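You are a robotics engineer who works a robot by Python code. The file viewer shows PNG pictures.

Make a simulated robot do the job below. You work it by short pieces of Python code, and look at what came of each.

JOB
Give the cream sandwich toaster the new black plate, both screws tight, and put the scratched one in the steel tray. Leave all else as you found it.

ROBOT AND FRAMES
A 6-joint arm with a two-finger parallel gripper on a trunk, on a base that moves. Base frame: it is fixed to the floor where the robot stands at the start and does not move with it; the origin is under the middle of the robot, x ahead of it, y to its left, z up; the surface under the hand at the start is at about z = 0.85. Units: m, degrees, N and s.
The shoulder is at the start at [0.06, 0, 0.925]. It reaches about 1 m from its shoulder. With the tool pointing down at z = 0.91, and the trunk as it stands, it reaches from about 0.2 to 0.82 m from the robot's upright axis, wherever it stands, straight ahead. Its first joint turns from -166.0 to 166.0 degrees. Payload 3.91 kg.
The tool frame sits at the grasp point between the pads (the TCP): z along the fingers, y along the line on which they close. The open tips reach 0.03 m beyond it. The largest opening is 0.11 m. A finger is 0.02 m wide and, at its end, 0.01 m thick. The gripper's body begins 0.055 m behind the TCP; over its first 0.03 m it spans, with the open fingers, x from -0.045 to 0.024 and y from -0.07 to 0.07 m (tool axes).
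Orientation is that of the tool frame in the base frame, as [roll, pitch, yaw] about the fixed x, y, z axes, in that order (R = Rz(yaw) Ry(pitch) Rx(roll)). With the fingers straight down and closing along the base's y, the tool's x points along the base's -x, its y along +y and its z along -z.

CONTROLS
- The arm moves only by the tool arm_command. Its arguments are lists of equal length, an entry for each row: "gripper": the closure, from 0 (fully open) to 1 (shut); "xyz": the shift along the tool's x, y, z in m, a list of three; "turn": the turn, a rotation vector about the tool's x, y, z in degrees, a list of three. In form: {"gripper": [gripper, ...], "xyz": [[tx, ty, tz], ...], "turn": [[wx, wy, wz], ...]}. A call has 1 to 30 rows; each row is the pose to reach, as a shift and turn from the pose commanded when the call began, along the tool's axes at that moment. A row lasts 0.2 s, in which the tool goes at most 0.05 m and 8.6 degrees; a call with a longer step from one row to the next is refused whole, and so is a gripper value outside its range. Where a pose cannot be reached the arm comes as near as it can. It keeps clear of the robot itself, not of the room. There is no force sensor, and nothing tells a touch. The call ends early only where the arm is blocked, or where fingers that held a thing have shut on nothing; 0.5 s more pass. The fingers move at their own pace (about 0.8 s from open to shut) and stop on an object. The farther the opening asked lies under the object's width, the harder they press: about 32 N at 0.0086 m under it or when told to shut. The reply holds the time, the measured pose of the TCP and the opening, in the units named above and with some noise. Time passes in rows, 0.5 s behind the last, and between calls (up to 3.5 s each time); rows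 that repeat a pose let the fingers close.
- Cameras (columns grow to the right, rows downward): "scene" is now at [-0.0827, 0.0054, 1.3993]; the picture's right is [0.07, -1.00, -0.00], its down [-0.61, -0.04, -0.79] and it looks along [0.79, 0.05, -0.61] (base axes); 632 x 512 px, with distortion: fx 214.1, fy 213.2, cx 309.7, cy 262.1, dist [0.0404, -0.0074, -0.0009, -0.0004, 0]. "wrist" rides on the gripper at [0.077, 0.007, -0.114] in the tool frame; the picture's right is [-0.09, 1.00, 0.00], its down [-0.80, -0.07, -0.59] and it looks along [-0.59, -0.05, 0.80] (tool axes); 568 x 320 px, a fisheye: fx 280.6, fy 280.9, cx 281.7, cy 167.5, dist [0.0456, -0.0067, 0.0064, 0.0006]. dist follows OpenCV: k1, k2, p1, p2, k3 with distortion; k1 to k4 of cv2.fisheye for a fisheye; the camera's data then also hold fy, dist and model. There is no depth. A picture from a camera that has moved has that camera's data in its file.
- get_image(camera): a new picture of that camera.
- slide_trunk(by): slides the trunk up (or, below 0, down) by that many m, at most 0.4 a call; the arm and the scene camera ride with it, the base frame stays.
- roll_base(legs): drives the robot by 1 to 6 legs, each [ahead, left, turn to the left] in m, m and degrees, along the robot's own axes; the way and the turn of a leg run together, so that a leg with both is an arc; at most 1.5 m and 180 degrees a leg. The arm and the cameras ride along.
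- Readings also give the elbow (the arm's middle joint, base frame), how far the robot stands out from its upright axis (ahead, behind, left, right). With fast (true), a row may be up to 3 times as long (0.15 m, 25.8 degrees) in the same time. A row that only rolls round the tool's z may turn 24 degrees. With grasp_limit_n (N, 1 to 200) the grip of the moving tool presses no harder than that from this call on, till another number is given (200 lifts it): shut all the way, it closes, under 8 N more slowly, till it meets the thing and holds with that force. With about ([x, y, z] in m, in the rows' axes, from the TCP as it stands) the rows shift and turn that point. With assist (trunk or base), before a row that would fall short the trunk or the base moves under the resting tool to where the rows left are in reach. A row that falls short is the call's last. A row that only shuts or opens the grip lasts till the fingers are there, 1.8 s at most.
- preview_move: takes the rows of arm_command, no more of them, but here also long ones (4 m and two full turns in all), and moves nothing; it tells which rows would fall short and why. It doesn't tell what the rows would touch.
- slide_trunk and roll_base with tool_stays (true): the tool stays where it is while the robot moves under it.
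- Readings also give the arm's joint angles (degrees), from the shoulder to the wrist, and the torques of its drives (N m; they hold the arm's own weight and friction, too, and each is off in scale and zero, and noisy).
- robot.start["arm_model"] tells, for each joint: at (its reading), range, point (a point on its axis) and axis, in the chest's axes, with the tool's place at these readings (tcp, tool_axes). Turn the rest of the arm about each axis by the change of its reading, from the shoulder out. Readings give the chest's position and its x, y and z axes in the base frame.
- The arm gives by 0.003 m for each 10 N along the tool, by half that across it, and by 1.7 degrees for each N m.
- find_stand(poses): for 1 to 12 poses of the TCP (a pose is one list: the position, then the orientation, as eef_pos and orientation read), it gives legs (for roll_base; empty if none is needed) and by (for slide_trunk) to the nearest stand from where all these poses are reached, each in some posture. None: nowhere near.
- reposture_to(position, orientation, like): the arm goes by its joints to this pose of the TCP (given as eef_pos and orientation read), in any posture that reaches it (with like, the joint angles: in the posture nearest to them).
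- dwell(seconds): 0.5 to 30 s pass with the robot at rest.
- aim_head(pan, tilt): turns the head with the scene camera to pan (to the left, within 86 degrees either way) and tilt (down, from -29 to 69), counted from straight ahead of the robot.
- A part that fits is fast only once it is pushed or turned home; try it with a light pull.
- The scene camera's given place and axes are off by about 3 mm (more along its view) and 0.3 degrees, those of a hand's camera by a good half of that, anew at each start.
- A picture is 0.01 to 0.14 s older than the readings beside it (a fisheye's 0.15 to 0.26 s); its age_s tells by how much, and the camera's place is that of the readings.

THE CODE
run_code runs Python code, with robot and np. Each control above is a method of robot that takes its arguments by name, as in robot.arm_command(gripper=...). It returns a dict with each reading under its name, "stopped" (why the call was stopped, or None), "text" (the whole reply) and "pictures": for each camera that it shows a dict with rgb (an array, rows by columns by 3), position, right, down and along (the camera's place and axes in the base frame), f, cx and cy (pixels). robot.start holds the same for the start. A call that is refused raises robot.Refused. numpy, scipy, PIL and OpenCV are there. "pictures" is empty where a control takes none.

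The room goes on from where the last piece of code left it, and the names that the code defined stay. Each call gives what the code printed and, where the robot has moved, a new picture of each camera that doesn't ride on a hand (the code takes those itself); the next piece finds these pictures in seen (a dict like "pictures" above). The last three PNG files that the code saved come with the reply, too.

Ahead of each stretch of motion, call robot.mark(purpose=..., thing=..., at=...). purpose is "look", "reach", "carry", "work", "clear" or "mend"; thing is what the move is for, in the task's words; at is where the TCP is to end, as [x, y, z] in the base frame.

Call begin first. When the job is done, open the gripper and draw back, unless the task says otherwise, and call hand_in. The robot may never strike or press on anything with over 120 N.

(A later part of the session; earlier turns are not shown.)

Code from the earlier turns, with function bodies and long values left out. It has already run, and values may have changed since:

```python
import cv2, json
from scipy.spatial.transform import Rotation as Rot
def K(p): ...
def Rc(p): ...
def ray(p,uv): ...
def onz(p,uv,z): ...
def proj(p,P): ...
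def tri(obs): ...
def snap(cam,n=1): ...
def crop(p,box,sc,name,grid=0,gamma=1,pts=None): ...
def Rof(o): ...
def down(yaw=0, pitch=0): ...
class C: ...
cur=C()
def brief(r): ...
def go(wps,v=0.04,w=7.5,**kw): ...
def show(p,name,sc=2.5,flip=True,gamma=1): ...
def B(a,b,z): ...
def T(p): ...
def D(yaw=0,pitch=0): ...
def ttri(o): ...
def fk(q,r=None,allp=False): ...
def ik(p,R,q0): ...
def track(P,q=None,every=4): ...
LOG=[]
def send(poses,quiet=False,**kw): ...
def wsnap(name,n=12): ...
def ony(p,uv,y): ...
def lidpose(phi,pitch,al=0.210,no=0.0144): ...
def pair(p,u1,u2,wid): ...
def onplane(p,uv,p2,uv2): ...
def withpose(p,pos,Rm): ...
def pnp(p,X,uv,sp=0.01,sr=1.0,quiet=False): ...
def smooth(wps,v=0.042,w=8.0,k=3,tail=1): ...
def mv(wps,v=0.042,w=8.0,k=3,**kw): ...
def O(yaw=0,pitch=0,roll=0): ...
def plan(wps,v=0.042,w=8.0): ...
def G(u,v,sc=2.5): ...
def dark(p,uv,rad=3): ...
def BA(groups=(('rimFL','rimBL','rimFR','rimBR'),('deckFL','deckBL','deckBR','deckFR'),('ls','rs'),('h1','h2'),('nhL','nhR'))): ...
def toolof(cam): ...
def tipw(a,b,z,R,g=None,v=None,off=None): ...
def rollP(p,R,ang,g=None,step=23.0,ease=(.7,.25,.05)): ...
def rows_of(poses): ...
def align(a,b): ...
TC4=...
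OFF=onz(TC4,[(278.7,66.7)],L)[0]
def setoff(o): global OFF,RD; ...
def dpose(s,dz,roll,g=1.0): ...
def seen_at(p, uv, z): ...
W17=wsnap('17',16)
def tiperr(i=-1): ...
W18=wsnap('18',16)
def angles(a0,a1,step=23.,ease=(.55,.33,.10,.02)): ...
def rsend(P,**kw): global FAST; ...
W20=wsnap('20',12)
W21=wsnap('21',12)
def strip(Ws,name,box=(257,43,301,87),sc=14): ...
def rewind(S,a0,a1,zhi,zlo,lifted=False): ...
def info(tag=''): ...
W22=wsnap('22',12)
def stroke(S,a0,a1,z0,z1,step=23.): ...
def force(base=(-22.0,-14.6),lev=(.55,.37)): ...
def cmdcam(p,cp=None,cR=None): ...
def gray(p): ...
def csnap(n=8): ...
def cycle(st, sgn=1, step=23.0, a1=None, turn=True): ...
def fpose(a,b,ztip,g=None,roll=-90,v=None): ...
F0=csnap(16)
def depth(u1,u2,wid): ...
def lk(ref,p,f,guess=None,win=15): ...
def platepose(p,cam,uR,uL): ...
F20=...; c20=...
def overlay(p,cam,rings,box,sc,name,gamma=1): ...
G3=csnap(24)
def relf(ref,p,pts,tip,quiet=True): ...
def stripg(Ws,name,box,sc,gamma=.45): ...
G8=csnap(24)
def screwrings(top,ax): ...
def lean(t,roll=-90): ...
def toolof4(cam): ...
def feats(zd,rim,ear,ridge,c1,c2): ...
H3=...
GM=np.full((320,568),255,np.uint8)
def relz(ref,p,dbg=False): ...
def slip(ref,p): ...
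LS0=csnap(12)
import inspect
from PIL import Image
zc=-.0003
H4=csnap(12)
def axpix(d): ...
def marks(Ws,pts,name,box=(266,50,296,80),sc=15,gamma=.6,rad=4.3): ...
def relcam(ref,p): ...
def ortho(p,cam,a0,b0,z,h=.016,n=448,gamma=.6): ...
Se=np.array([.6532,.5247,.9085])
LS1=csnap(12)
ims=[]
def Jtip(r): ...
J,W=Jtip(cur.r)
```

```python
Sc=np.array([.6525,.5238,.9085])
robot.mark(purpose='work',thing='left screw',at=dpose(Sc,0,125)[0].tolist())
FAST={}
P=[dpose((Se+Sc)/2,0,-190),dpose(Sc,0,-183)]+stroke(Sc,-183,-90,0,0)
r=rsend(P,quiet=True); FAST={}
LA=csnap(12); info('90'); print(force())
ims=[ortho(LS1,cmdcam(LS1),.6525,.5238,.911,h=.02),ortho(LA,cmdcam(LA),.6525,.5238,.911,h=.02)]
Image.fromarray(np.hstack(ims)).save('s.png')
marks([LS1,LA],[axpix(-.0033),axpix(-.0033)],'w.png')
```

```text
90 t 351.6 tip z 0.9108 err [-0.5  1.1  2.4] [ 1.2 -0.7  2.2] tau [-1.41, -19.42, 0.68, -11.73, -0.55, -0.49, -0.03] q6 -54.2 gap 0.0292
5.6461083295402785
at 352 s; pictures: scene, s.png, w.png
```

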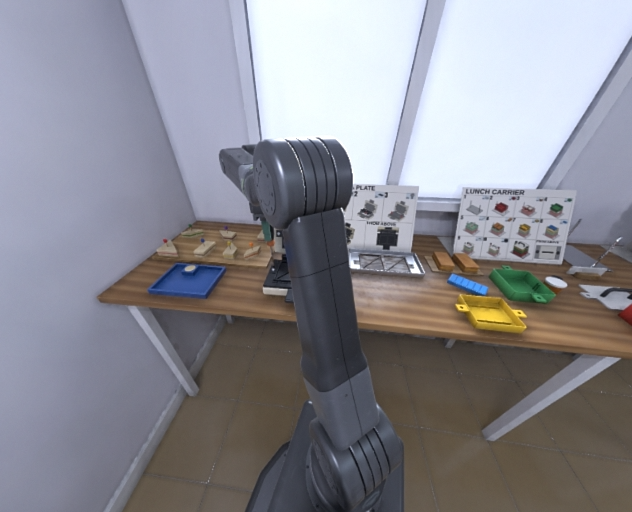

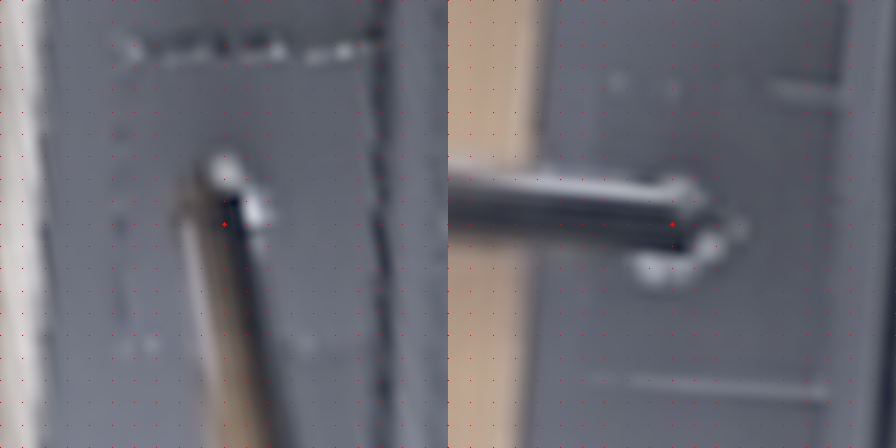

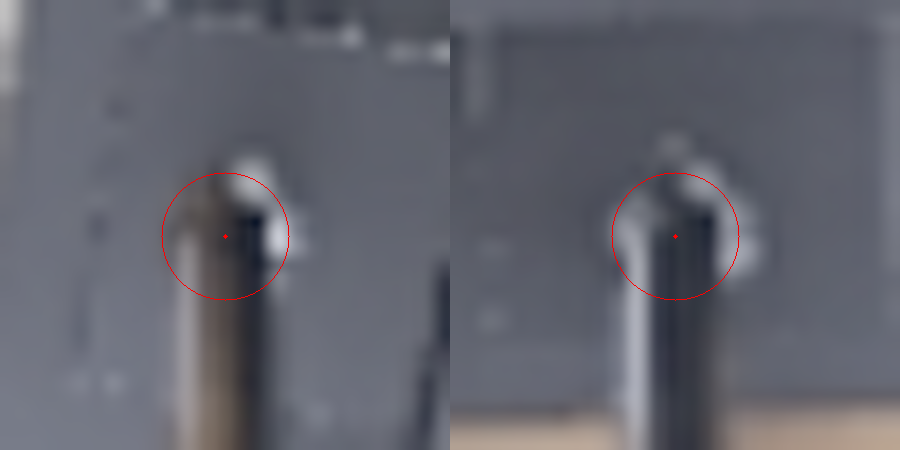

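```python
Sc=np.array([.6519,.5238,.9085])
r=rsend(stroke(Sc,-90,125,0,-.0004),quiet=True); FAST={}
LE1=csnap(12); info('end'); print(force())
def Fest(r,r0):
    J,W=Jtip(r); d=np.array(r['joint torques'])-np.array(r0); w=np.array([1/.6,1/.8,1/.3,1/.6,1/.1,1/.1,1/.07])
    return np.linalg.lstsq(-J*w[:,None],d*w,rcond=None)[0].round(1)
ims=[ortho(LA,cmdcam(LA),.6525,.5238,.911,h=.02),ortho(LE1,cmdcam(LE1),.6525,.5238,.911,h=.02)]
Image.fromarray(np.hstack(ims)).save('s.png')
marks([LS1,LA,LE1],[axpix(-.0033)]*3,'w.png')
```

```text
end t 354.3 tip z 0.9105 err [-1.8  2.7  2.2] [-1.   0.8  2.5] tau [-0.97, -18.78, 1.05, -12.73, -1.22, -0.2, -0.12] q6 160.5 gap 0.0292
5.605143377332723
at 354 s; pictures: scene, s.png, w.png
```

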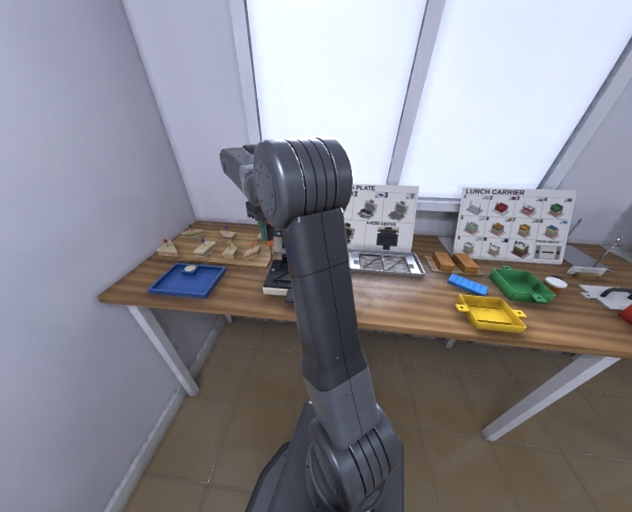

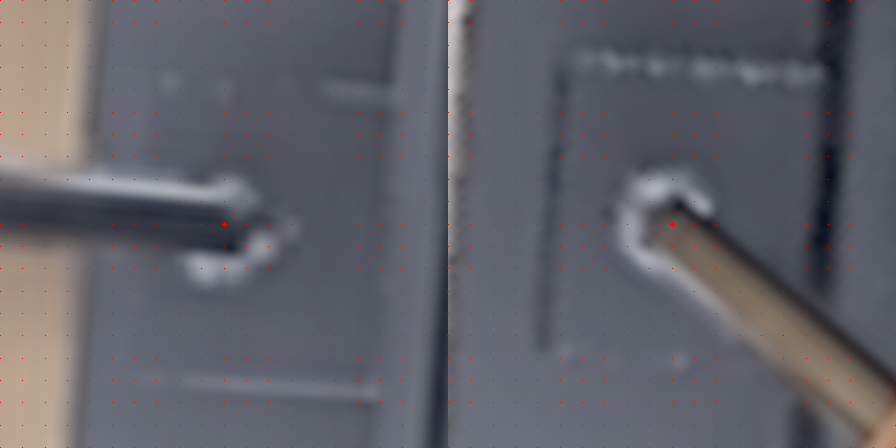

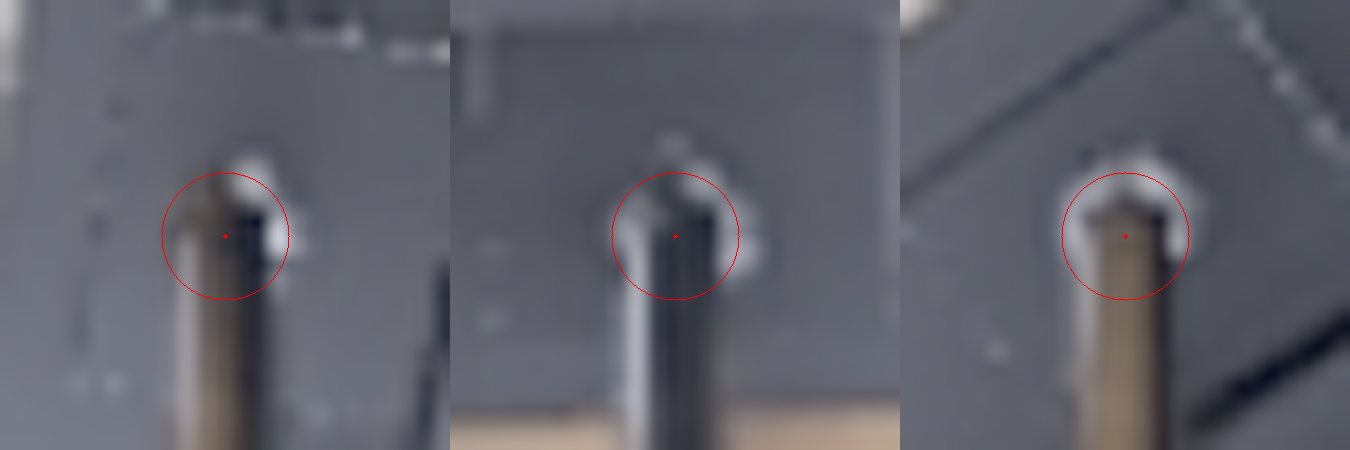

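```python
def tohover(S,Se,ae,a0,zc):
    global FAST
    zhi=zc+.0095; A=angles(ae,a0,23.5,(.7,.3))
    P=[dpose(S,zhi-.004,ae),dpose(S,zhi,ae)]+[dpose(S+(Se-S)*(a-ae)/(a0-ae),zhi,a) for a in A[:-1]]+[dpose(Se,zhi-.001,a0),dpose(Se,zc+.0069,a0),dpose(Se,zc+.0066,a0)]
    r=rsend(P,quiet=True); FAST={}; return r
def toseat(Se,a0,zc): return send([dpose(Se,z,a0) for z in (zc+.0062,zc+.0045,zc+.002,zc+.0003,zc)],quiet=True)
Se=np.array([.6525,.5239,.9085]); zc=-.0002
r=tohover(Sc,Se,125,-147,zc)
LH2=csnap(12); info('hover')
ims=[ortho(LE1,cmdcam(LE1),.6525,.5238,.911,h=.02),ortho(LH2,cmdcam(LH2),.6525,.5238,.911,h=.02)]
Image.fromarray(np.hstack(ims)).save('s.png')
marks([LE1,LH2],[(280.7,64.3),(280.7,63.2)],'w.png')
```

```text
hover t 357.7 tip z 0.9148 err [ 0.4  1.1 -0.1] [ 1.1 -0.9 -0.2] tau [-0.9, -21.73, 0.71, -15.08, -1.49, 0.04, 0.01] q6 -111.0 gap 0.0292
at 358 s; pictures: scene, s.png, w.png
```

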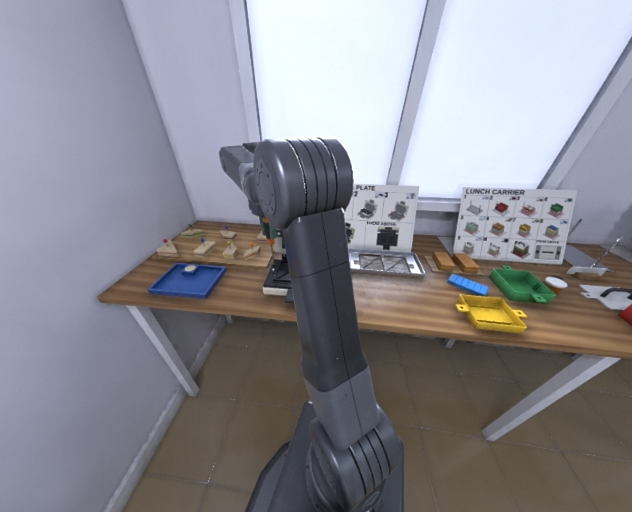

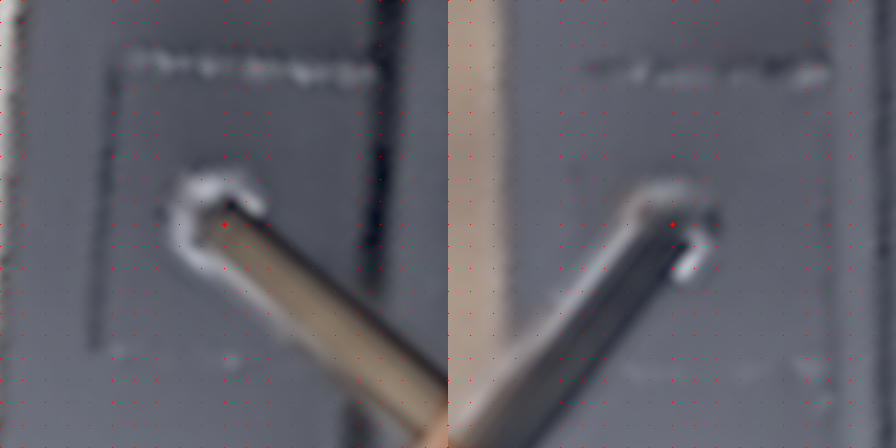

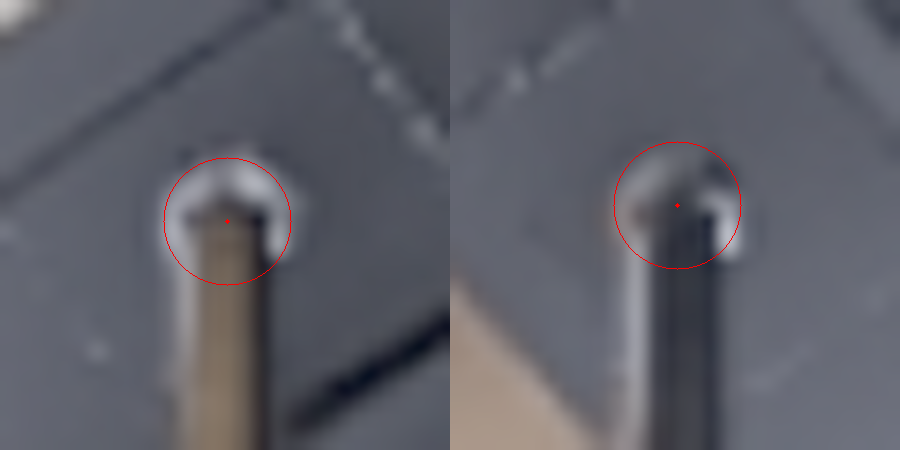

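```python
r=toseat(Se,-147,zc)
LS2=csnap(12); info('seat'); print(force(),relz(LH2,LS2),Fest(r,LH2['r']['joint torques']))
marks([LE1,LH2,LS2],[(280.7,64.3),(280.7,63.2),(280.7,64.3)],'w.png')
```

```text
seat t 358.8 tip z 0.9099 err [-0.5  2.3  1.7] [0.3 1.3 1.4] tau [-1.59, -18.32, 0.86, -11.97, -0.9, 0.02, -0.05] q6 -110.6 gap 0.0292
6.820892125625852 [-0.6114  0.4957 -5.1698] [ 0.2 -0.3  7.2]
at 359 s; pictures: scene, w.png
```

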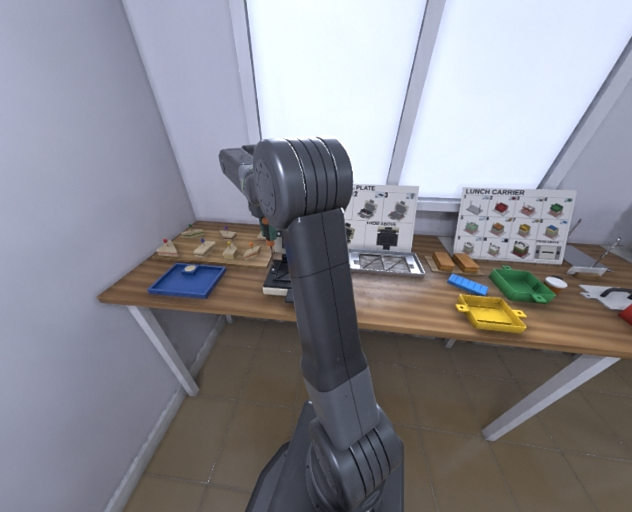

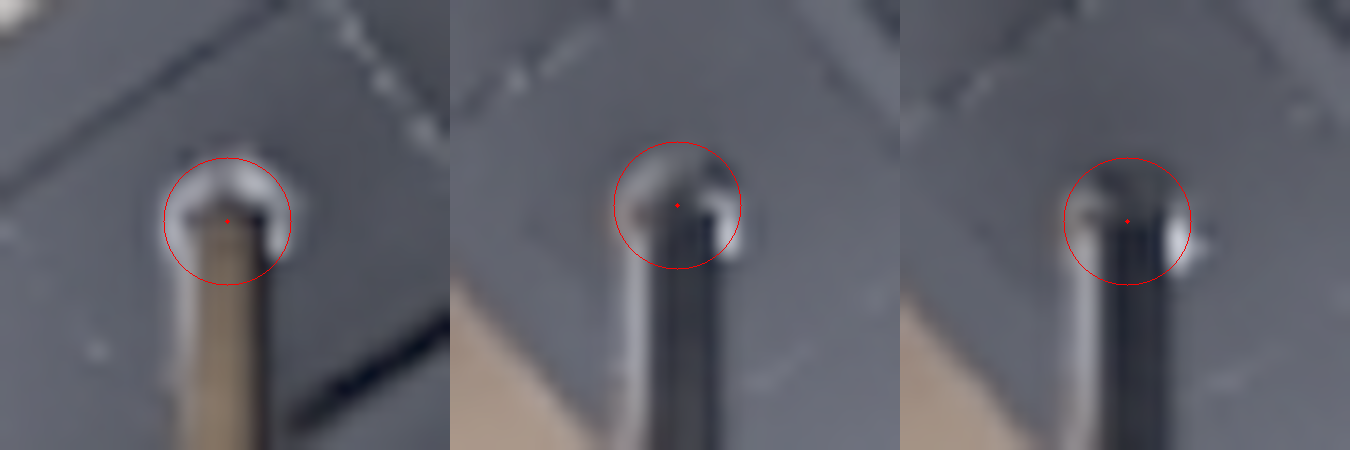

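```python
r=rsend(stroke(Sc,-147,125,-.0004,-.001),quiet=True); FAST={}
LE2=csnap(12); info('end'); print(force(),relz(LE1,LE2,True),slip(LE1,LE2))
marks([LE1,LS2,LE2],[(280.7,64.3)]*3,'w.png')
```

```text
end t 362.0 tip z 0.9093 err [-2.3  2.1  1.8] [-1.   1.1  1.8] tau [-1.12, -19.13, 0.49, -11.89, -0.61, -0.43, -0.04] q6 160.7 gap 0.0292
55 0.6137514654527971
5.874374146563496 [ 0.0649 -0.694  -0.3145] [ 0.09  0.02 -0.08 -0.19]
at 362 s; pictures: scene, w.png
```

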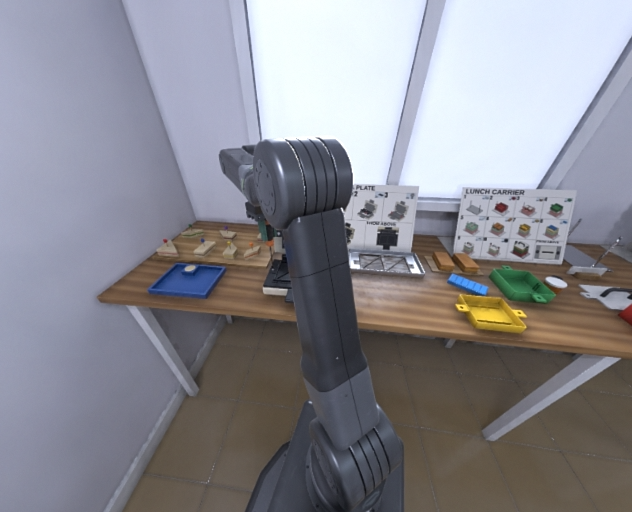

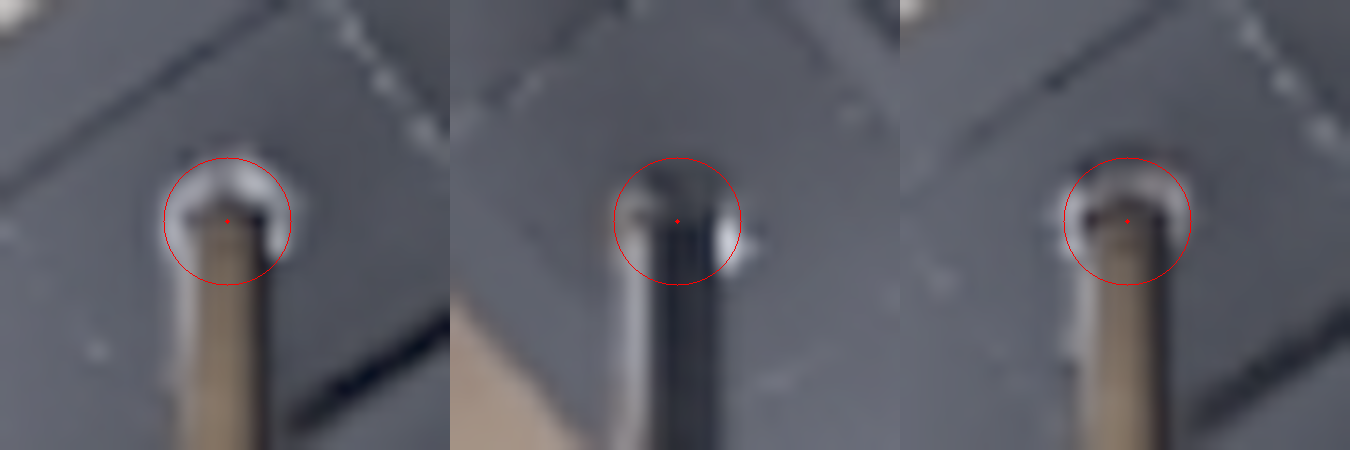

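```python
def dense(ref,p,dbg=False,sig=1.3):
    cam=cmdcam(ref)
    def prep(x):
        g=np.log(x['rgb'].astype(np.float32).mean(2)+12); return cv2.GaussianBlur(g,(0,0),sig)-cv2.GaussianBlur(g,(0,0),6)
    g0,g1=prep(ref),prep(p); M=cv2.erode(GM,np.ones((15,15),np.uint8))>0; M[:8]=M[-8:]=False; M[:,:8]=M[:,-8:]=False
    gy,gx=np.gradient(g0); M&=np.hypot(gx,gy)>.004
    v,u=np.nonzero(M); uv=np.c_[u,v].astype(float)[::2]
    X=onz(cam,uv,.906); Xt=T(X); top=(abs(Xt[:,0]-.651)<.083)&(abs(Xt[:,1]-.41)<.137)
    lid=(Xt[:,0]>.734)&(abs(Xt[:,1]-.41)<.3)
    X2=onz(cam,uv,.855); tab=~top&(T(X2)[:,0]>.485); X3=onz(cam,uv,0.2)
    X[tab]=X2[tab]; fl=~top&~tab; X[fl]=X3[fl]
    ok=~lid&np.isfinite(X).all(1)&(np.linalg.norm(proj(cam,X)-uv,axis=1)<.1); X=X[ok]; uv=uv[ok]
    I0=g0[uv[:,1].astype(int),uv[:,0].astype(int)]; gy1,gx1=np.gradient(g1)
    from scipy.ndimage import map_coordinates as mc
    tip=p['cp']+p['cR'].apply(OFF)
    def cm(x):
        R=Rot.from_rotvec(x[3:]*1e-3)*p['cR']; return cmdcam(p,tip+x[:3]*1e-3-R.apply(OFF),R)
    x=np.zeros(6)
    for it in range(25):
        w=proj(cm(x),X); c=[w[:,1],w[:,0]]; e=mc(g1,c,order=1,mode='nearest')-I0; G=np.c_[mc(gx1,c,order=1,mode='nearest'),mc(gy1,c,order=1,mode='nearest')]
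        if it==0: Jw=np.stack([(proj(cm(x+np.eye(6)[i]*.5),X)-w)/.5 for i in range(6)],-1)
        Jm=np.einsum('ni,nij->nj',G,Jw); s=1.48*np.median(abs(e))+1e-4; wt=1/(1+(e/(2.5*s))**2)/s**2/20
        Pm=np.diag([.01]*3+[1/25.]*3); dx=-np.linalg.solve(Jm.T@(Jm*wt[:,None])+Pm,Jm.T@(e*wt)+Pm@x); x+=dx
        if abs(dx).max()<.005: break
    if dbg: print(len(X),it,round(s,4),T(x[3:]).round(1))
    return (T(tip+x[:3]*1e-3-ref['cp']-ref['cR'].apply(OFF))*1e3).round(2)
print(dense(LE1,LE2,True),dense(LE2,LE1,True),dense(LH2,LS2,True),dense(H4,LS1,True),dense(H4,LS0,True),dense(LS0,LS1,True))
```

```text
19262 14 0.0086 [-4.6 -2.5 -1.3]
19367 15 0.0085 [4.6 2.6 1.3]
30046 8 0.0111 [-0.4 -0.9  6.4]
26054 14 0.0057 [ 1.4 -2.4 -0.1]
26054 14 0.0068 [ 0.4 -1.1  0.3]
25900 14 0.0063 [ 0.9 -1.5 -0.3]
[-0.12 -0.6  -1.18] [0.13 0.56 1.07] [-1.04  0.37 -5.99] [-1.34  1.19 -4.21] [-4.26 -0.4  -5.51] [2.86 1.6  1.24]
at 362 s; pictures: none, as the robot has not moved
```

```python
def enter(st):
    zc=st['zc']; r=tohover(st['Sc'],st['Se'],st['now'],st['a0'],zc+.0004)
    if r['stopped']: return 'stopped'
    p=csnap(); st['hov']=p; e=dense(st['H0'],p); print(' hover',e,end='')
    if np.hypot(*e[:2])>3: return 'far'
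    c=-np.r_[e[:2],0]/1e3*.8
    r=toseat(st['Se']+c,st['a0'],zc+.0004); st['Se']=st['Se']+c*.6; st['now']=st['a0']
    p=csnap(); st['seat']=p; z=dense(st['S0'],p); print(' seat',z,'F',round(force(**st['fb']),1),end='')
    if r['stopped'] or z[2]-st['zs']>1.0 or np.hypot(*z[:2])>1.8: print(); return 'miss'
    st['zs']=z[2]; return 'ok'
def turn(st,a1=None):
    global FAST
    a1=st['a1'] if a1 is None else a1; z1=st['zc']-.0008*(a1-st['now'])/360
    r=rsend(stroke(st['Sc'],st['now'],a1,st['zc'],z1),quiet=True); FAST={}; st['now']=a1; st['zc']=z1
    p=csnap(); st['end']=p; st.setdefault('ends',[]).append(p)
    z=dense(st['E0'],p) if a1==st['a1'] else None
    print(' end',z,'F',round(force(**st['fb']),1),'tau',r['joint torques'][4:],'slip',slip(st['E0'],p)[:2],'gap',r['finger_gap'],'t',r['time_s'])
    if r['stopped']: return 'stopped'
    if abs(r['joint torques'][6])>.22: return 'torque'
    if z is not None:
        dz=z[2]-st['ze']; st['ze']=z[2]
        if dz>-.25: return 'still'
    return 'ok'
sL=dict(Se=Se,Sc=Sc,a0=-147,a1=125,now=125,zc=-.0011,H0=LH2,S0=LS2,E0=LE2,zs=0,ze=0,fb={})
robot.mark(purpose='work',thing='left screw',at=dpose(Sc,-.003,125)[0].tolist())
for i in range(3):
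    s=enter(sL)
    if s!='ok': break
    s=turn(sL)
    if s!='ok': break
print(i,s); info()
marks([sL['hov'],sL['seat'],sL.get('end',LE2)],[(280.7,63.2),(280.7,64.3),(280.7,64.3)],'w.png')
```

```text
hover [-0.76  0.46 -0.29] seat [ 0.05 -0.36 -0.8 ] F 6.0 end [ 0.84  0.02 -0.25] F 5.6 tau [-0.6, -0.49, -0.07] slip [0.07 0.04] gap 0.0292 t 369.9
 hover [-1.06  0.72 -0.77] seat [ 0.77 -0.36 -1.33] F 6.3refused row 1 steps farther than a row can; nothing moved
 end [-0.11  0.33 -0.23] F 7.6 tau [-0.98, -0.89, 0.0] slip [ 0.04 -0.02] gap 0.0292 t 378.1
1 still
 t 378.1 tip z 0.9084 err [-2.1  1.4  2. ] [-1.1  1.4  2.4] tau [-1.27, -17.8, 0.66, -11.86, -0.98, -0.89, 0.0] q6 160.8 gap 0.0292
at 378 s; pictures: scene, w.png
```

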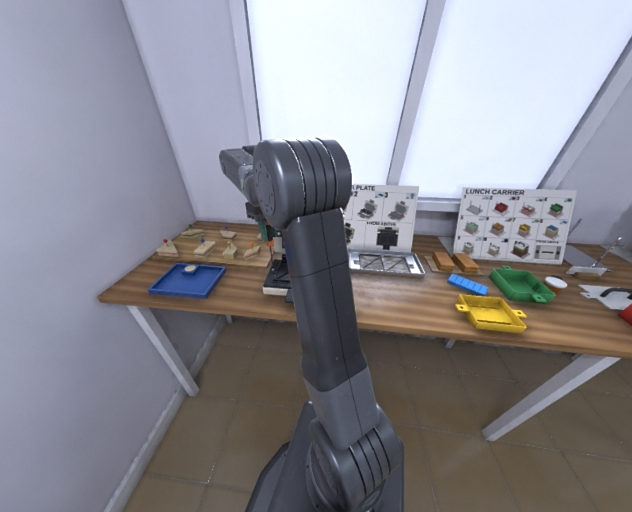

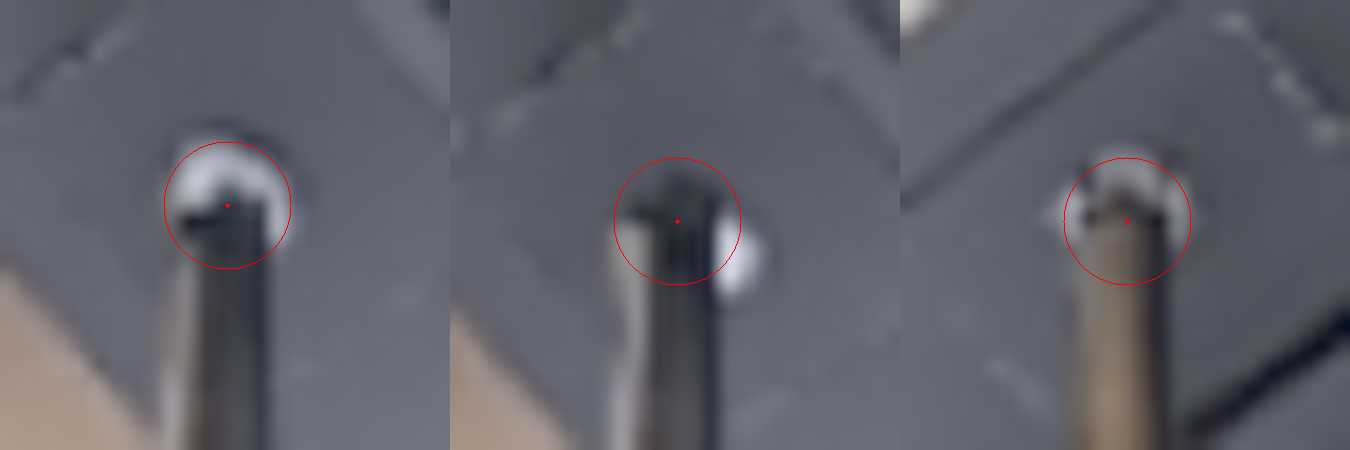

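```python
pics=[]
for k,v in list(globals().items()):
    if isinstance(v,dict) and 'rgb' in v and 'cp' in v and 'r' in v:
        pics.append((v['r']['time_s'],k,T(v['cp']).round(3),T(v['cR'].apply([1,0,0])).round(2),v['r']['finger_gap'],v['r']['joint torques'][4:]))
for x in sorted(pics,key=lambda x:x[0]): print(*x)
```

```text
18.8 W5 [0.795 0.408 1.18 ] [-0.97  0.   -0.26] 0.1095 [-1.44, -0.26, 0.01]
22.8 W6 [0.787 0.407 1.139] [-0.99  0.   -0.14] 0.09 [-2.97, 0.43, -0.25]
27.0 W7 [0.527 0.408 0.955] [-0.99  0.   -0.14] 0.0901 [-3.23, -0.64, 0.06]
31.6 W8 [0.815 0.418 0.985] [-1.  0.  0.] 0.0735 [-1.42, -0.02, -0.09]
40.7 W9 [0.526 0.635 0.9  ] [-1.  0.  0.] 0.0329 [-1.38, 0.0, -0.11]
45.3 W10 [0.523 0.408 0.987] [-0.99  0.   -0.14] 0.1101 [-1.56, -0.06, 0.01]
45.3 q [0.523 0.408 0.987] [-0.99  0.   -0.14] 0.1101 [-1.56, -0.06, 0.01]
52.5 W11 [0.799 0.408 1.131] [-0.99  0.   -0.14] 0.09 [-2.75, 0.28, 0.07]
60.8 W12 [0.44  0.632 0.869] [ 0.02 -0.    1.  ] 0.0616 [-0.53, 1.09, 0.05]
62.6 W13 [0.523 0.634 0.865] [0.05 0.   1.  ] 0.047 [-0.52, 1.11, 0.01]
63.5 W14 [0.523 0.636 0.865] [0.05 0.   1.  ] 0.0328 [-0.39, 0.61, -0.02]
70.2 W15 [0.652 0.522 1.082] [-1.  0.  0.] 0.0328 [-1.58, -0.11, 0.03]
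72.2 W16 [0.652 0.522 1.082] [0.57 0.82 0.  ] 0.0328 [-1.43, -0.2, 0.01]
73.1 W17 [0.652 0.523 1.074] [0.57 0.82 0.02] 0.0328 [-1.44, -0.15, -0.02]
74.2 W18 [0.654 0.524 1.068] [0.57 0.82 0.02] 0.0328 [-1.31, -0.56, -0.05]
78.1 W19 [0.653 0.524 1.067] [-1.   -0.    0.01] 0.0328 [-0.45, -0.57, -0.06]
80.7 W20 [0.653 0.523 1.067] [0.97 0.26 0.02] 0.0328 [-1.09, -0.17, -0.01]
81.5 W21 [0.653 0.523 1.078] [0.97 0.26 0.02] 0.0328 [-1.6, -0.05, 0.08]
85.4 W22 [0.653 0.523 1.068] [0.57 0.82 0.02] 0.0327 [-1.61, -0.54, 0.02]
160.8 ph [0.652 0.295 1.074] [0.91 0.42 0.02] 0.0326 [-1.48, -0.24, -0.03]
160.8 RH0 [0.652 0.295 1.074] [0.91 0.42 0.02] 0.0326 [-1.48, -0.24, -0.03]
162.0 RS0 [0.654 0.295 1.067] [0.91 0.42 0.02] 0.0326 [-1.52, -0.47, -0.1]
166.6 RE0 [0.653 0.295 1.067] [ 0.97 -0.26  0.02] 0.0326 [-1.22, 0.28, -0.03]
230.0 PJ [0.653 0.295 1.07 ] [ 0.97 -0.26  0.02] 0.0282 [-2.04, -0.25, -0.46]
236.0 pa [0.523 0.636 0.866] [0.05 0.   1.  ] 0.028 [-0.28, 1.21, -0.07]
237.8 pb [0.523 0.636 0.866] [0.05 0.   1.  ] 0.0407 [-0.49, 1.29, -0.01]
243.2 F0 [0.652 0.523 0.951] [ 0. -1. -0.] 0.0237 [-1.45, -0.1, -0.09]
245.1 F1 [0.652 0.524 0.937] [ 0. -1. -0.] 0.0081 [-1.45, 0.03, 0.04]
246.2 F2 [0.652 0.524 0.941] [ 0. -1. -0.] 0.008 [-1.45, -0.04, 0.02]
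249.5 F3 [0.528 0.267 0.909] [ 0. -1. -0.] 0.008 [-1.29, -0.09, 0.03]
249.5 c3 [0.528 0.267 0.909] [ 0. -1. -0.] 0.008 [-1.29, -0.09, 0.03]
249.5 k3 [0.528 0.267 0.909] [ 0. -1. -0.] 0.008 [-1.29, -0.09, 0.03]
250.8 F4 [0.529 0.267 0.895] [ 0. -1. -0.] 0.008 [-0.95, 0.22, -0.02]
251.6 F5 [0.529 0.267 0.895] [ 0. -1. -0.] 0.0181 [-1.14, 0.06, -0.11]
253.9 F6 [0.651 0.296 0.951] [ 0. -1. -0.] 0.0221 [-1.44, -0.11, 0.0]
255.6 F7 [0.653 0.294 0.934] [ 0. -1. -0.] 0.0084 [-1.09, 0.2, -0.01]
256.7 F8 [0.653 0.294 0.937] [ 0. -1. -0.] 0.008 [-1.32, 0.0, -0.1]
259.9 F9 [0.529 0.237 0.906] [ 0. -1. -0.] 0.008 [-1.26, -0.21, -0.06]
261.7 F10 [0.53  0.237 0.895] [ 0. -1. -0.] 0.0171 [-1.26, -0.19, -0.07]
266.2 F11 [0.652 0.409 0.954] [-1.  0. -0.] 0.0302 [-1.44, 0.06, -0.04]
267.9 F12 [0.651 0.408 0.937] [-1.   -0.01 -0.  ] 0.0119 [-1.69, 0.24, -0.07]
267.9 c12 [0.651 0.408 0.937] [-1.   -0.01 -0.  ] 0.0119 [-1.69, 0.24, -0.07]
269.6 F13 [0.651 0.408 0.967] [-1.   -0.01 -0.  ] 0.0119 [-1.71, 0.03, 0.0]
274.0 F14 [0.814 0.089 0.918] [-1.  0. -0.] 0.0119 [-1.88, -0.03, -0.03]
276.6 F15 [0.813 0.089 0.887] [-1.  0. -0.] 0.0267 [-1.45, 0.01, -0.05]
279.2 F16 [0.64  0.051 0.904] [-0.98 -0.18 -0.  ] 0.0305 [-1.43, -0.08, 0.01]
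280.9 F17 [0.585 0.03  0.903] [-0.95 -0.3  -0.  ] 0.0305 [-1.37, -0.07, -0.06]
287.1 F18 [0.651 0.408 0.946] [-1.   -0.01 -0.  ] 0.0114 [-1.64, 0.03, 0.0]
287.1 c18 [0.651 0.408 0.946] [-1.   -0.01 -0.  ] 0.0114 [-1.64, 0.03, 0.0]
290.5 F19 [0.65  0.409 0.933] [-1.   -0.01 -0.  ] 0.0114 [-0.56, -0.49, -0.01]
290.5 c19 [0.65  0.409 0.933] [-1.   -0.01 -0.  ] 0.0114 [-0.56, -0.49, -0.01]
291.4 F20 [0.65  0.409 0.934] [-1.   -0.01 -0.  ] 0.0216 [-1.06, -0.18, -0.04]
291.4 c20 [0.65  0.409 0.934] [-1.   -0.01 -0.  ] 0.0216 [-1.06, -0.18, -0.04]
294.6 G0 [0.536 0.268 0.945] [-0.81 -0.59 -0.  ] 0.0214 [-1.37, -0.1, 0.02]
294.6 cg0 [0.536 0.268 0.945] [-0.81 -0.59 -0.  ] 0.0214 [-1.37, -0.1, 0.02]
294.6 k0 [0.536 0.268 0.945] [-0.81 -0.59 -0.  ] 0.0214 [-1.37, -0.1, 0.02]
296.8 G1 [0.529 0.267 0.911] [ 0. -1. -0.] 0.0214 [-1.34, -0.13, 0.01]
296.8 cg1 [0.529 0.267 0.911] [ 0. -1. -0.] 0.0214 [-1.34, -0.13, 0.01]
296.8 k1 [0.529 0.267 0.911] [ 0. -1. -0.] 0.0214 [-1.34, -0.13, 0.01]
298.2 G2 [0.528 0.267 0.897] [ 0. -1. -0.] 0.0082 [-1.31, -0.11, -0.02]
302.3 G3 [0.651 0.523 0.946] [ 0. -1. -0.] 0.0081 [-1.41, 0.07, -0.06]
303.2 G4 [0.652 0.522 0.944] [ 0. -1. -0.] 0.0081 [-1.48, -0.09, 0.02]
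304.6 G5 [0.652 0.522 0.941] [ 0. -1. -0.] 0.0081 [-1.47, 0.04, -0.04]
306.0 G6 [0.652 0.522 0.937] [ 0. -1. -0.] 0.0081 [-1.45, 0.06, -0.1]
307.1 G7 [0.651 0.522 0.936] [ 0. -1. -0.] 0.0081 [-2.09, 0.11, 0.01]
309.3 G8 [0.651 0.522 0.951] [ 0. -1. -0.] 0.0211 [-1.44, 0.02, -0.07]
313.6 G9 [0.528 0.201 0.901] [ 0.  -0.6 -0.8] 0.0211 [-0.03, 0.53, 0.0]
313.6 k9 [0.528 0.201 0.901] [ 0.  -0.6 -0.8] 0.0211 [-0.03, 0.53, 0.0]
315.2 G10 [0.528 0.209 0.892] [ 0.   -0.57 -0.82] 0.0152 [-0.1, 0.66, -0.03]
316.9 G11 [0.528 0.212 0.891] [ 0.   -0.57 -0.82] 0.0079 [-0.43, 0.5, 0.04]
318.1 G12 [0.528 0.2   0.906] [ 0.   -0.57 -0.82] 0.0079 [-0.14, 0.69, 0.04]
324.0 G13 [0.653 0.29  0.945] [-0.  1.  0.] 0.0079 [-1.26, -0.17, -0.05]
325.1 G14 [0.652 0.288 0.941] [-0.  1.  0.] 0.0079 [-1.4, 0.01, -0.03]
326.0 G15 [0.652 0.288 0.939] [-0.  1.  0.] 0.0079 [-1.43, -0.11, -0.03]
327.3 G16 [0.652 0.288 0.937] [-0.  1.  0.] 0.0079 [-1.22, -0.16, 0.02]
329.4 G17 [0.652 0.288 0.951] [-0.  1.  0.] 0.0206 [-1.39, -0.09, 0.01]
338.4 H0 [0.521 0.636 0.9  ] [0.05 0.   1.  ] 0.057 [-0.37, 1.04, -0.02]
339.9 H1 [0.523 0.637 0.865] [0.06 0.   1.  ] 0.0472 [-0.49, 1.24, -0.01]
341.0 H2 [0.523 0.637 0.865] [0.06 0.   1.  ] 0.0293 [-0.43, 1.02, -0.09]
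345.5 H3 [0.652 0.523 1.08 ] [0.97 0.26 0.  ] 0.0292 [-1.65, -0.08, -0.01]
346.9 LS0 [0.651 0.523 1.071] [0.97 0.26 0.  ] 0.0292 [-1.6, -0.29, -0.02]
348.3 H4 [0.653 0.523 1.077] [0.97 0.26 0.  ] 0.0292 [-1.73, -0.11, 0.02]
349.4 p [0.653 0.524 1.071] [0.97 0.26 0.  ] 0.0292 [-0.86, 0.1, -0.09]
349.4 c [0.653 0.524 1.071] [0.97 0.26 0.  ] 0.0292 [-0.86, 0.1, -0.09]
349.4 LS1 [0.653 0.524 1.071] [0.97 0.26 0.  ] 0.0292 [-0.86, 0.1, -0.09]
351.6 LA [0.652 0.523 1.071] [ 0. -1. -0.] 0.0292 [-0.55, -0.49, -0.03]
354.3 LE1 [0.652 0.523 1.071] [0.57 0.82 0.  ] 0.0292 [-1.22, -0.2, -0.12]
357.7 LH2 [0.652 0.523 1.078] [ 0.84 -0.54 -0.  ] 0.0292 [-1.49, 0.04, 0.01]
358.8 LS2 [0.652 0.523 1.071] [ 0.84 -0.54 -0.  ] 0.0292 [-0.9, 0.02, -0.05]
362.0 LE2 [0.652 0.523 1.07 ] [0.57 0.82 0.  ] 0.0292 [-0.61, -0.43, -0.04]
at 378 s; pictures: none, as the robot has not moved
```

```python
def zcam(p):
    r=p['r']; P,RR=fk(r['joint angles'],r); dz=((P[2]+r['eef_pos'][2])/2-p['cp'][2]); return cmdcam(p,p['cp']+np.array([0,0,dz]))
def ortho2(p,cam,a0,b0,z=.905,h=.022,n=440):
    aa=np.linspace(a0+h,a0-h,n); bb=np.linspace(b0+h,b0-h,n); A,Bb=np.meshgrid(aa,bb,indexing='ij')
    X=A[...,None]*B(1,0,0)+Bb[...,None]*B(0,1,0)+np.array([0,0,z]); uv=proj(cam,X.reshape(-1,3)).reshape(n,n,2).astype(np.float32)
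    g=cv2.remap(p['rgb'].astype(np.float32).mean(2),uv[...,0],uv[...,1],cv2.INTER_CUBIC); m=np.median(g[120:320,120:320])
    im=np.repeat(((g/m-1)*260+120).clip(0,255).astype(np.uint8)[...,None],3,2).copy()
    for k in range(-20,21,2):
        for j in range(-20,21,2):
            x=int(round((h-j/1e3)/(2*h)*(n-1))); y=int(round((h-k/1e3)/(2*h)*(n-1))); cv2.circle(im,(x,y),2 if k==j==0 else 0,(255,0,0),-1)
    return im
def tipo(p):
    t=T(p['cp']+p['cR'].apply(OFF)); return ortho2(p,zcam(p),t[0],t[1])
row1=[ortho2(F20,c20,.6515,.5237),ortho2(G8,zcam(G8),.6515,.5237),tipo(LE1)]
row2=[tipo(LE2),tipo(sL['ends'][0]),tipo(sL['ends'][1])]
Image.fromarray(np.vstack([np.hstack(row1),np.hstack(row2)])).save('s.png')
Image.fromarray(np.vstack([np.hstack([tipo(LH2),tipo(LS2),tipo(LA)]),np.hstack([tipo(sL['hov']),tipo(sL['seat']),tipo(LS0)])])).save('w.png')
```

```text
at 378 s; pictures: s.png, w.png
```

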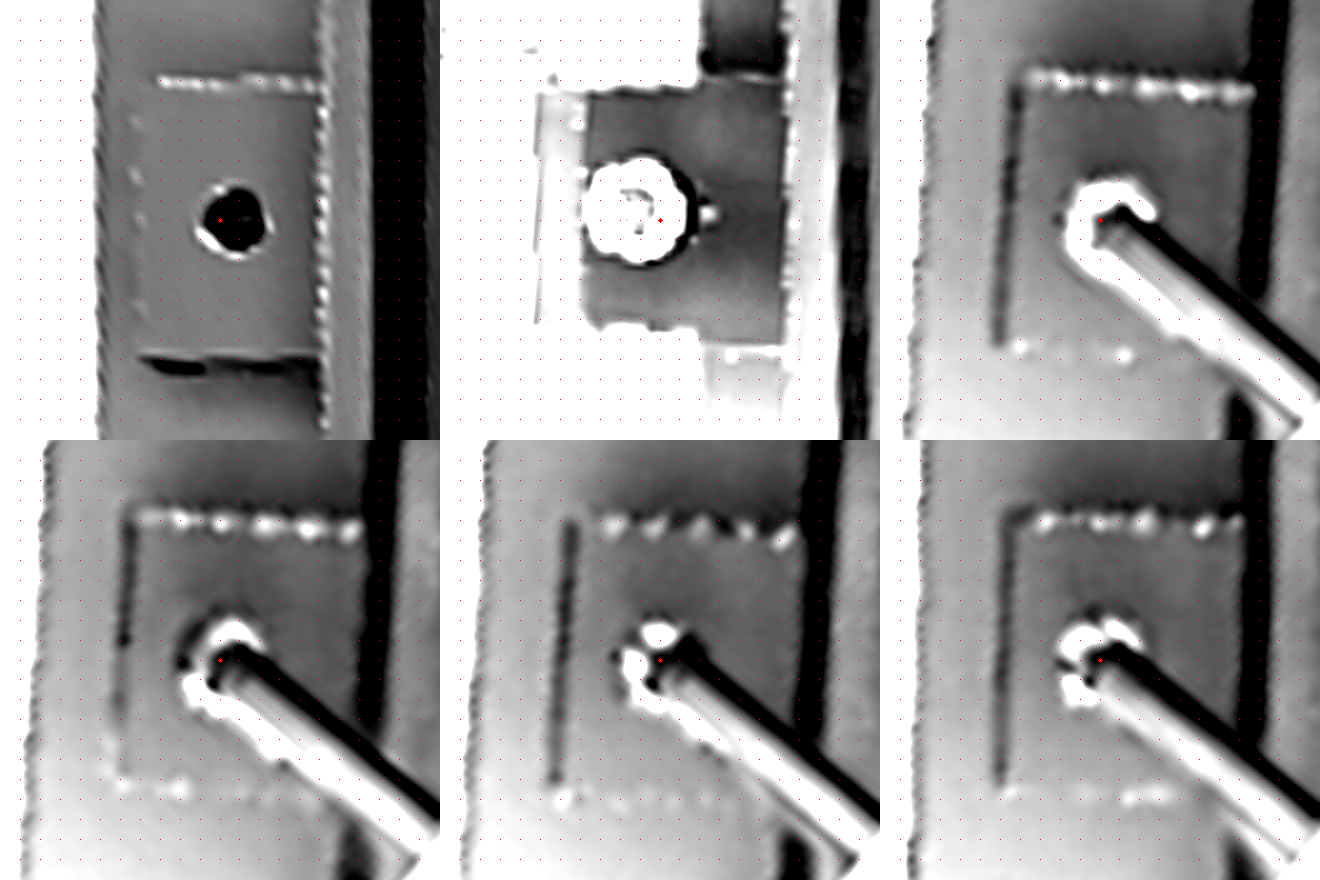

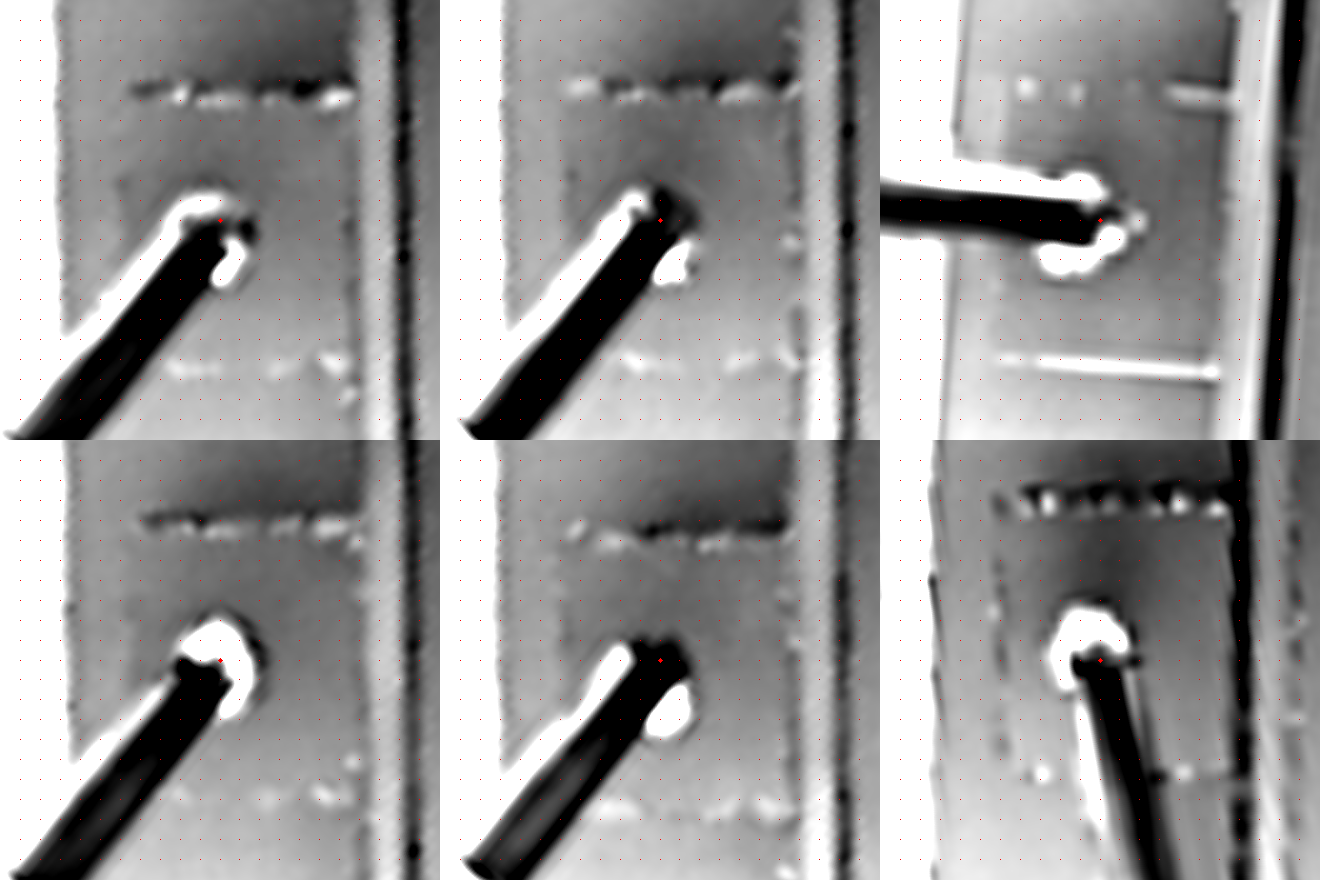

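```python
for i in range(len(LOG)-14,len(LOG)):
    cp,cR,r=LOG[i]; e1,e2=tiperr(i); t=T(cp+cR.apply(OFF)); tq=r['joint torques']
    d=np.array([tq[1]+22.0,tq[3]+14.6]); l=np.array([.55,.37])
    print(r['time_s'],t.round(4),'z fk',round(t[2]*1e3+e1[2],1),'z eef',round(t[2]*1e3+e2[2],1),'F',round(d@l/(l@l),1),tq[4:],r['joint angles'][4:])
def cropat(p,X,h=22,sc=10,gamma=1.):
    c=proj(zcam(p),X[None])[0].round().astype(int); im=p['rgb'][c[1]-h:c[1]+h,c[0]-h:c[0]+h]
    return (cv2.resize(im.astype(np.float32)/255,(440,440),interpolation=cv2.INTER_CUBIC).clip(0,1)**gamma*255).astype(np.uint8)
Image.fromarray(np.hstack([cropat(G8,B(.652,.5237,.912),14),cropat(G3,B(.651,.523,.922),14),cropat(F0,B(.652,.5237,.912),14)])).save('s.png')
marks([W17,W18,W22,W21,W20],[None]*5,'w.png',box=(262,48,298,84),sc=8)
marks([LE1,LE2]+sL['ends'],[None]*4,'x.png',box=(270,54,292,76),sc=15)
```

```text
346.9 [0.6512 0.5237 0.9082] z fk 909.2 z eef 909.3 F 3.0 [-1.6, -0.29, -0.02] [0.3, 91.6, -159.2]
348.3 [0.6535 0.5241 0.9145] z fk 914.4 z eef 913.6 F -0.6 [-1.73, -0.11, 0.02] [0.1, 92.3, -159.2]
349.4 [0.6532 0.5247 0.9082] z fk 910.9 z eef 910.9 F 9.9 [-0.86, 0.1, -0.09] [0.1, 91.3, -159.1]
351.6 [0.6525 0.5238 0.9085] z fk 910.9 z eef 910.7 F 5.6 [-0.55, -0.49, -0.03] [-0.3, 91.5, -54.2]
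354.3 [0.6519 0.5238 0.9081] z fk 910.3 z eef 910.6 F 5.6 [-1.22, -0.2, -0.12] [0.3, 91.9, 160.5]
357.7 [0.6525 0.5239 0.9149] z fk 914.8 z eef 914.7 F -0.1 [-1.49, 0.04, 0.01] [-0.1, 92.2, -111.0]
358.8 [0.6525 0.5239 0.9083] z fk 910.0 z eef 909.7 F 6.8 [-0.9, 0.02, -0.05] [-0.3, 91.1, -110.6]
362.0 [0.6519 0.5238 0.9075] z fk 909.3 z eef 909.3 F 5.9 [-0.61, -0.43, -0.04] [0.0, 91.5, 160.7]
365.5 [0.6525 0.5239 0.9144] z fk 915.1 z eef 913.8 F 0.5 [-1.67, -0.1, 0.05] [0.0, 92.4, -110.6]
366.7 [0.6531 0.5235 0.9078] z fk 909.2 z eef 909.7 F 6.0 [-1.13, -0.14, 0.0] [-0.1, 91.7, -111.1]
369.9 [0.6519 0.5238 0.9068] z fk 908.7 z eef 908.9 F 5.6 [-0.6, -0.49, -0.07] [0.0, 91.5, 160.7]
373.4 [0.6529 0.5237 0.9138] z fk 914.2 z eef 913.9 F 0.4 [-1.71, -0.01, -0.1] [0.0, 92.1, -110.7]
374.8 [0.6537 0.5231 0.9072] z fk 909.0 z eef 909.0 F 6.3 [-1.13, 0.0, -0.03] [-0.2, 91.4, -110.7]
378.1 [0.6519 0.5238 0.9062] z fk 908.2 z eef 908.6 F 7.6 [-0.98, -0.89, 0.0] [0.0, 91.6, 160.8]
at 378 s; pictures: s.png, w.png, x.png
```

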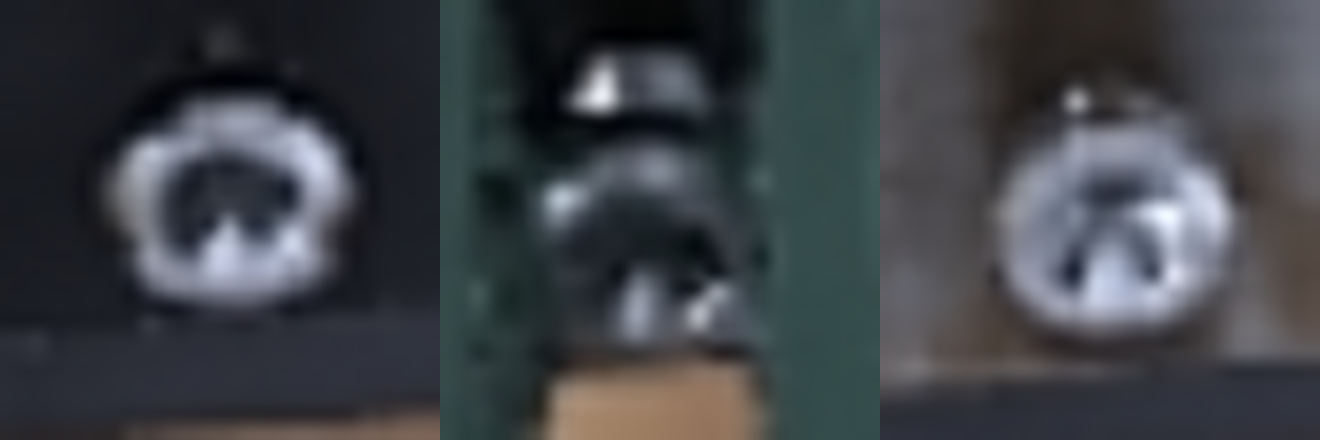

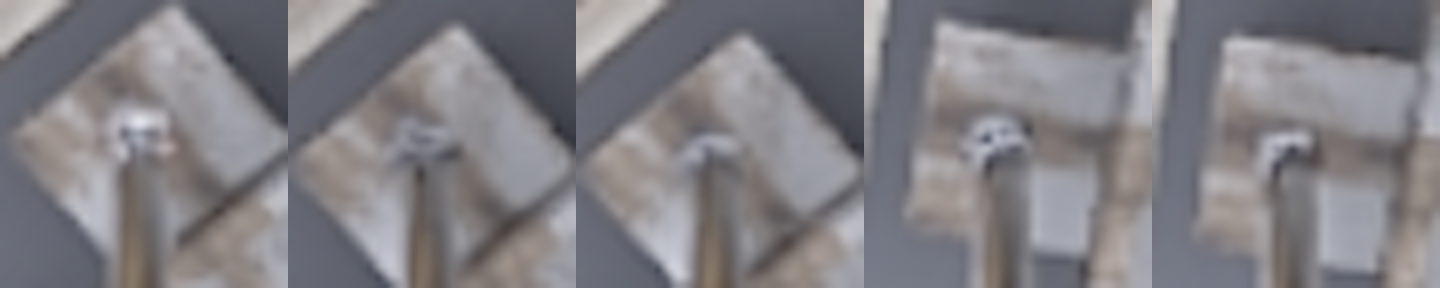

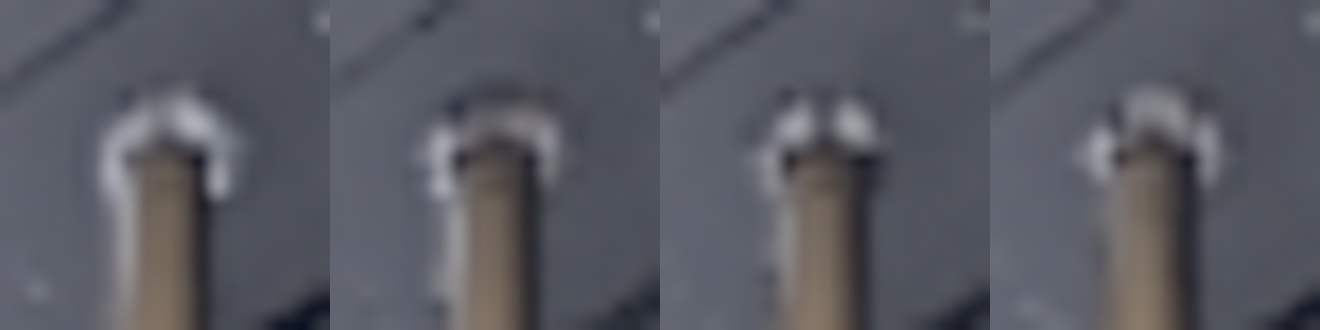

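```python
src=inspect.getsource(dense).replace("    x=np.zeros(6)\n","""    x=np.zeros(6); best=[]
    for yw in range(-50,51,5):
        w=proj(cm(np.array([0,0,0,0,0,yw*1.])),X[::5]); best.append((np.abs(mc(g1,[w[:,1],w[:,0]],order=1,mode='nearest')-I0[::5]).mean(),yw))
    x[5]=min(best)[1]
""").replace("Pm=np.diag([.01]*3+[1/25.]*3)","Pm=np.diag([.01]*3+[1/100.]*2+[1e-4])").replace("range(25)","range(40)")
exec(src); DENSE_SRC=src
print([dense(LE2,p,True) for p in [LE1]+sL['ends']], dense(sL['ends'][0],sL['ends'][1]))
print(dense(LS2,sL['seat'],True),dense(LH2,sL['hov'],True))
```

```text
19367 15 0.0085 [4.6 2.6 1.3]
19367 10 0.0058 [-0.   1.1 -0.7]
19367 15 0.0108 [  4.4   4.  -37.4]
[array([0.13, 0.56, 1.07]), array([ 0.84,  0.02, -0.25]), array([-0.1 ,  0.25, -0.59])] [-0.99  0.32 -0.09]
29922 7 0.0078 [ 0.  -1.8 -0.2]
30046 7 0.0083 [0.3 2.6 6.2]
[ 0.77 -0.36 -1.33] [-1.06  0.72 -0.77]
at 378 s; pictures: none, as the robot has not moved
```

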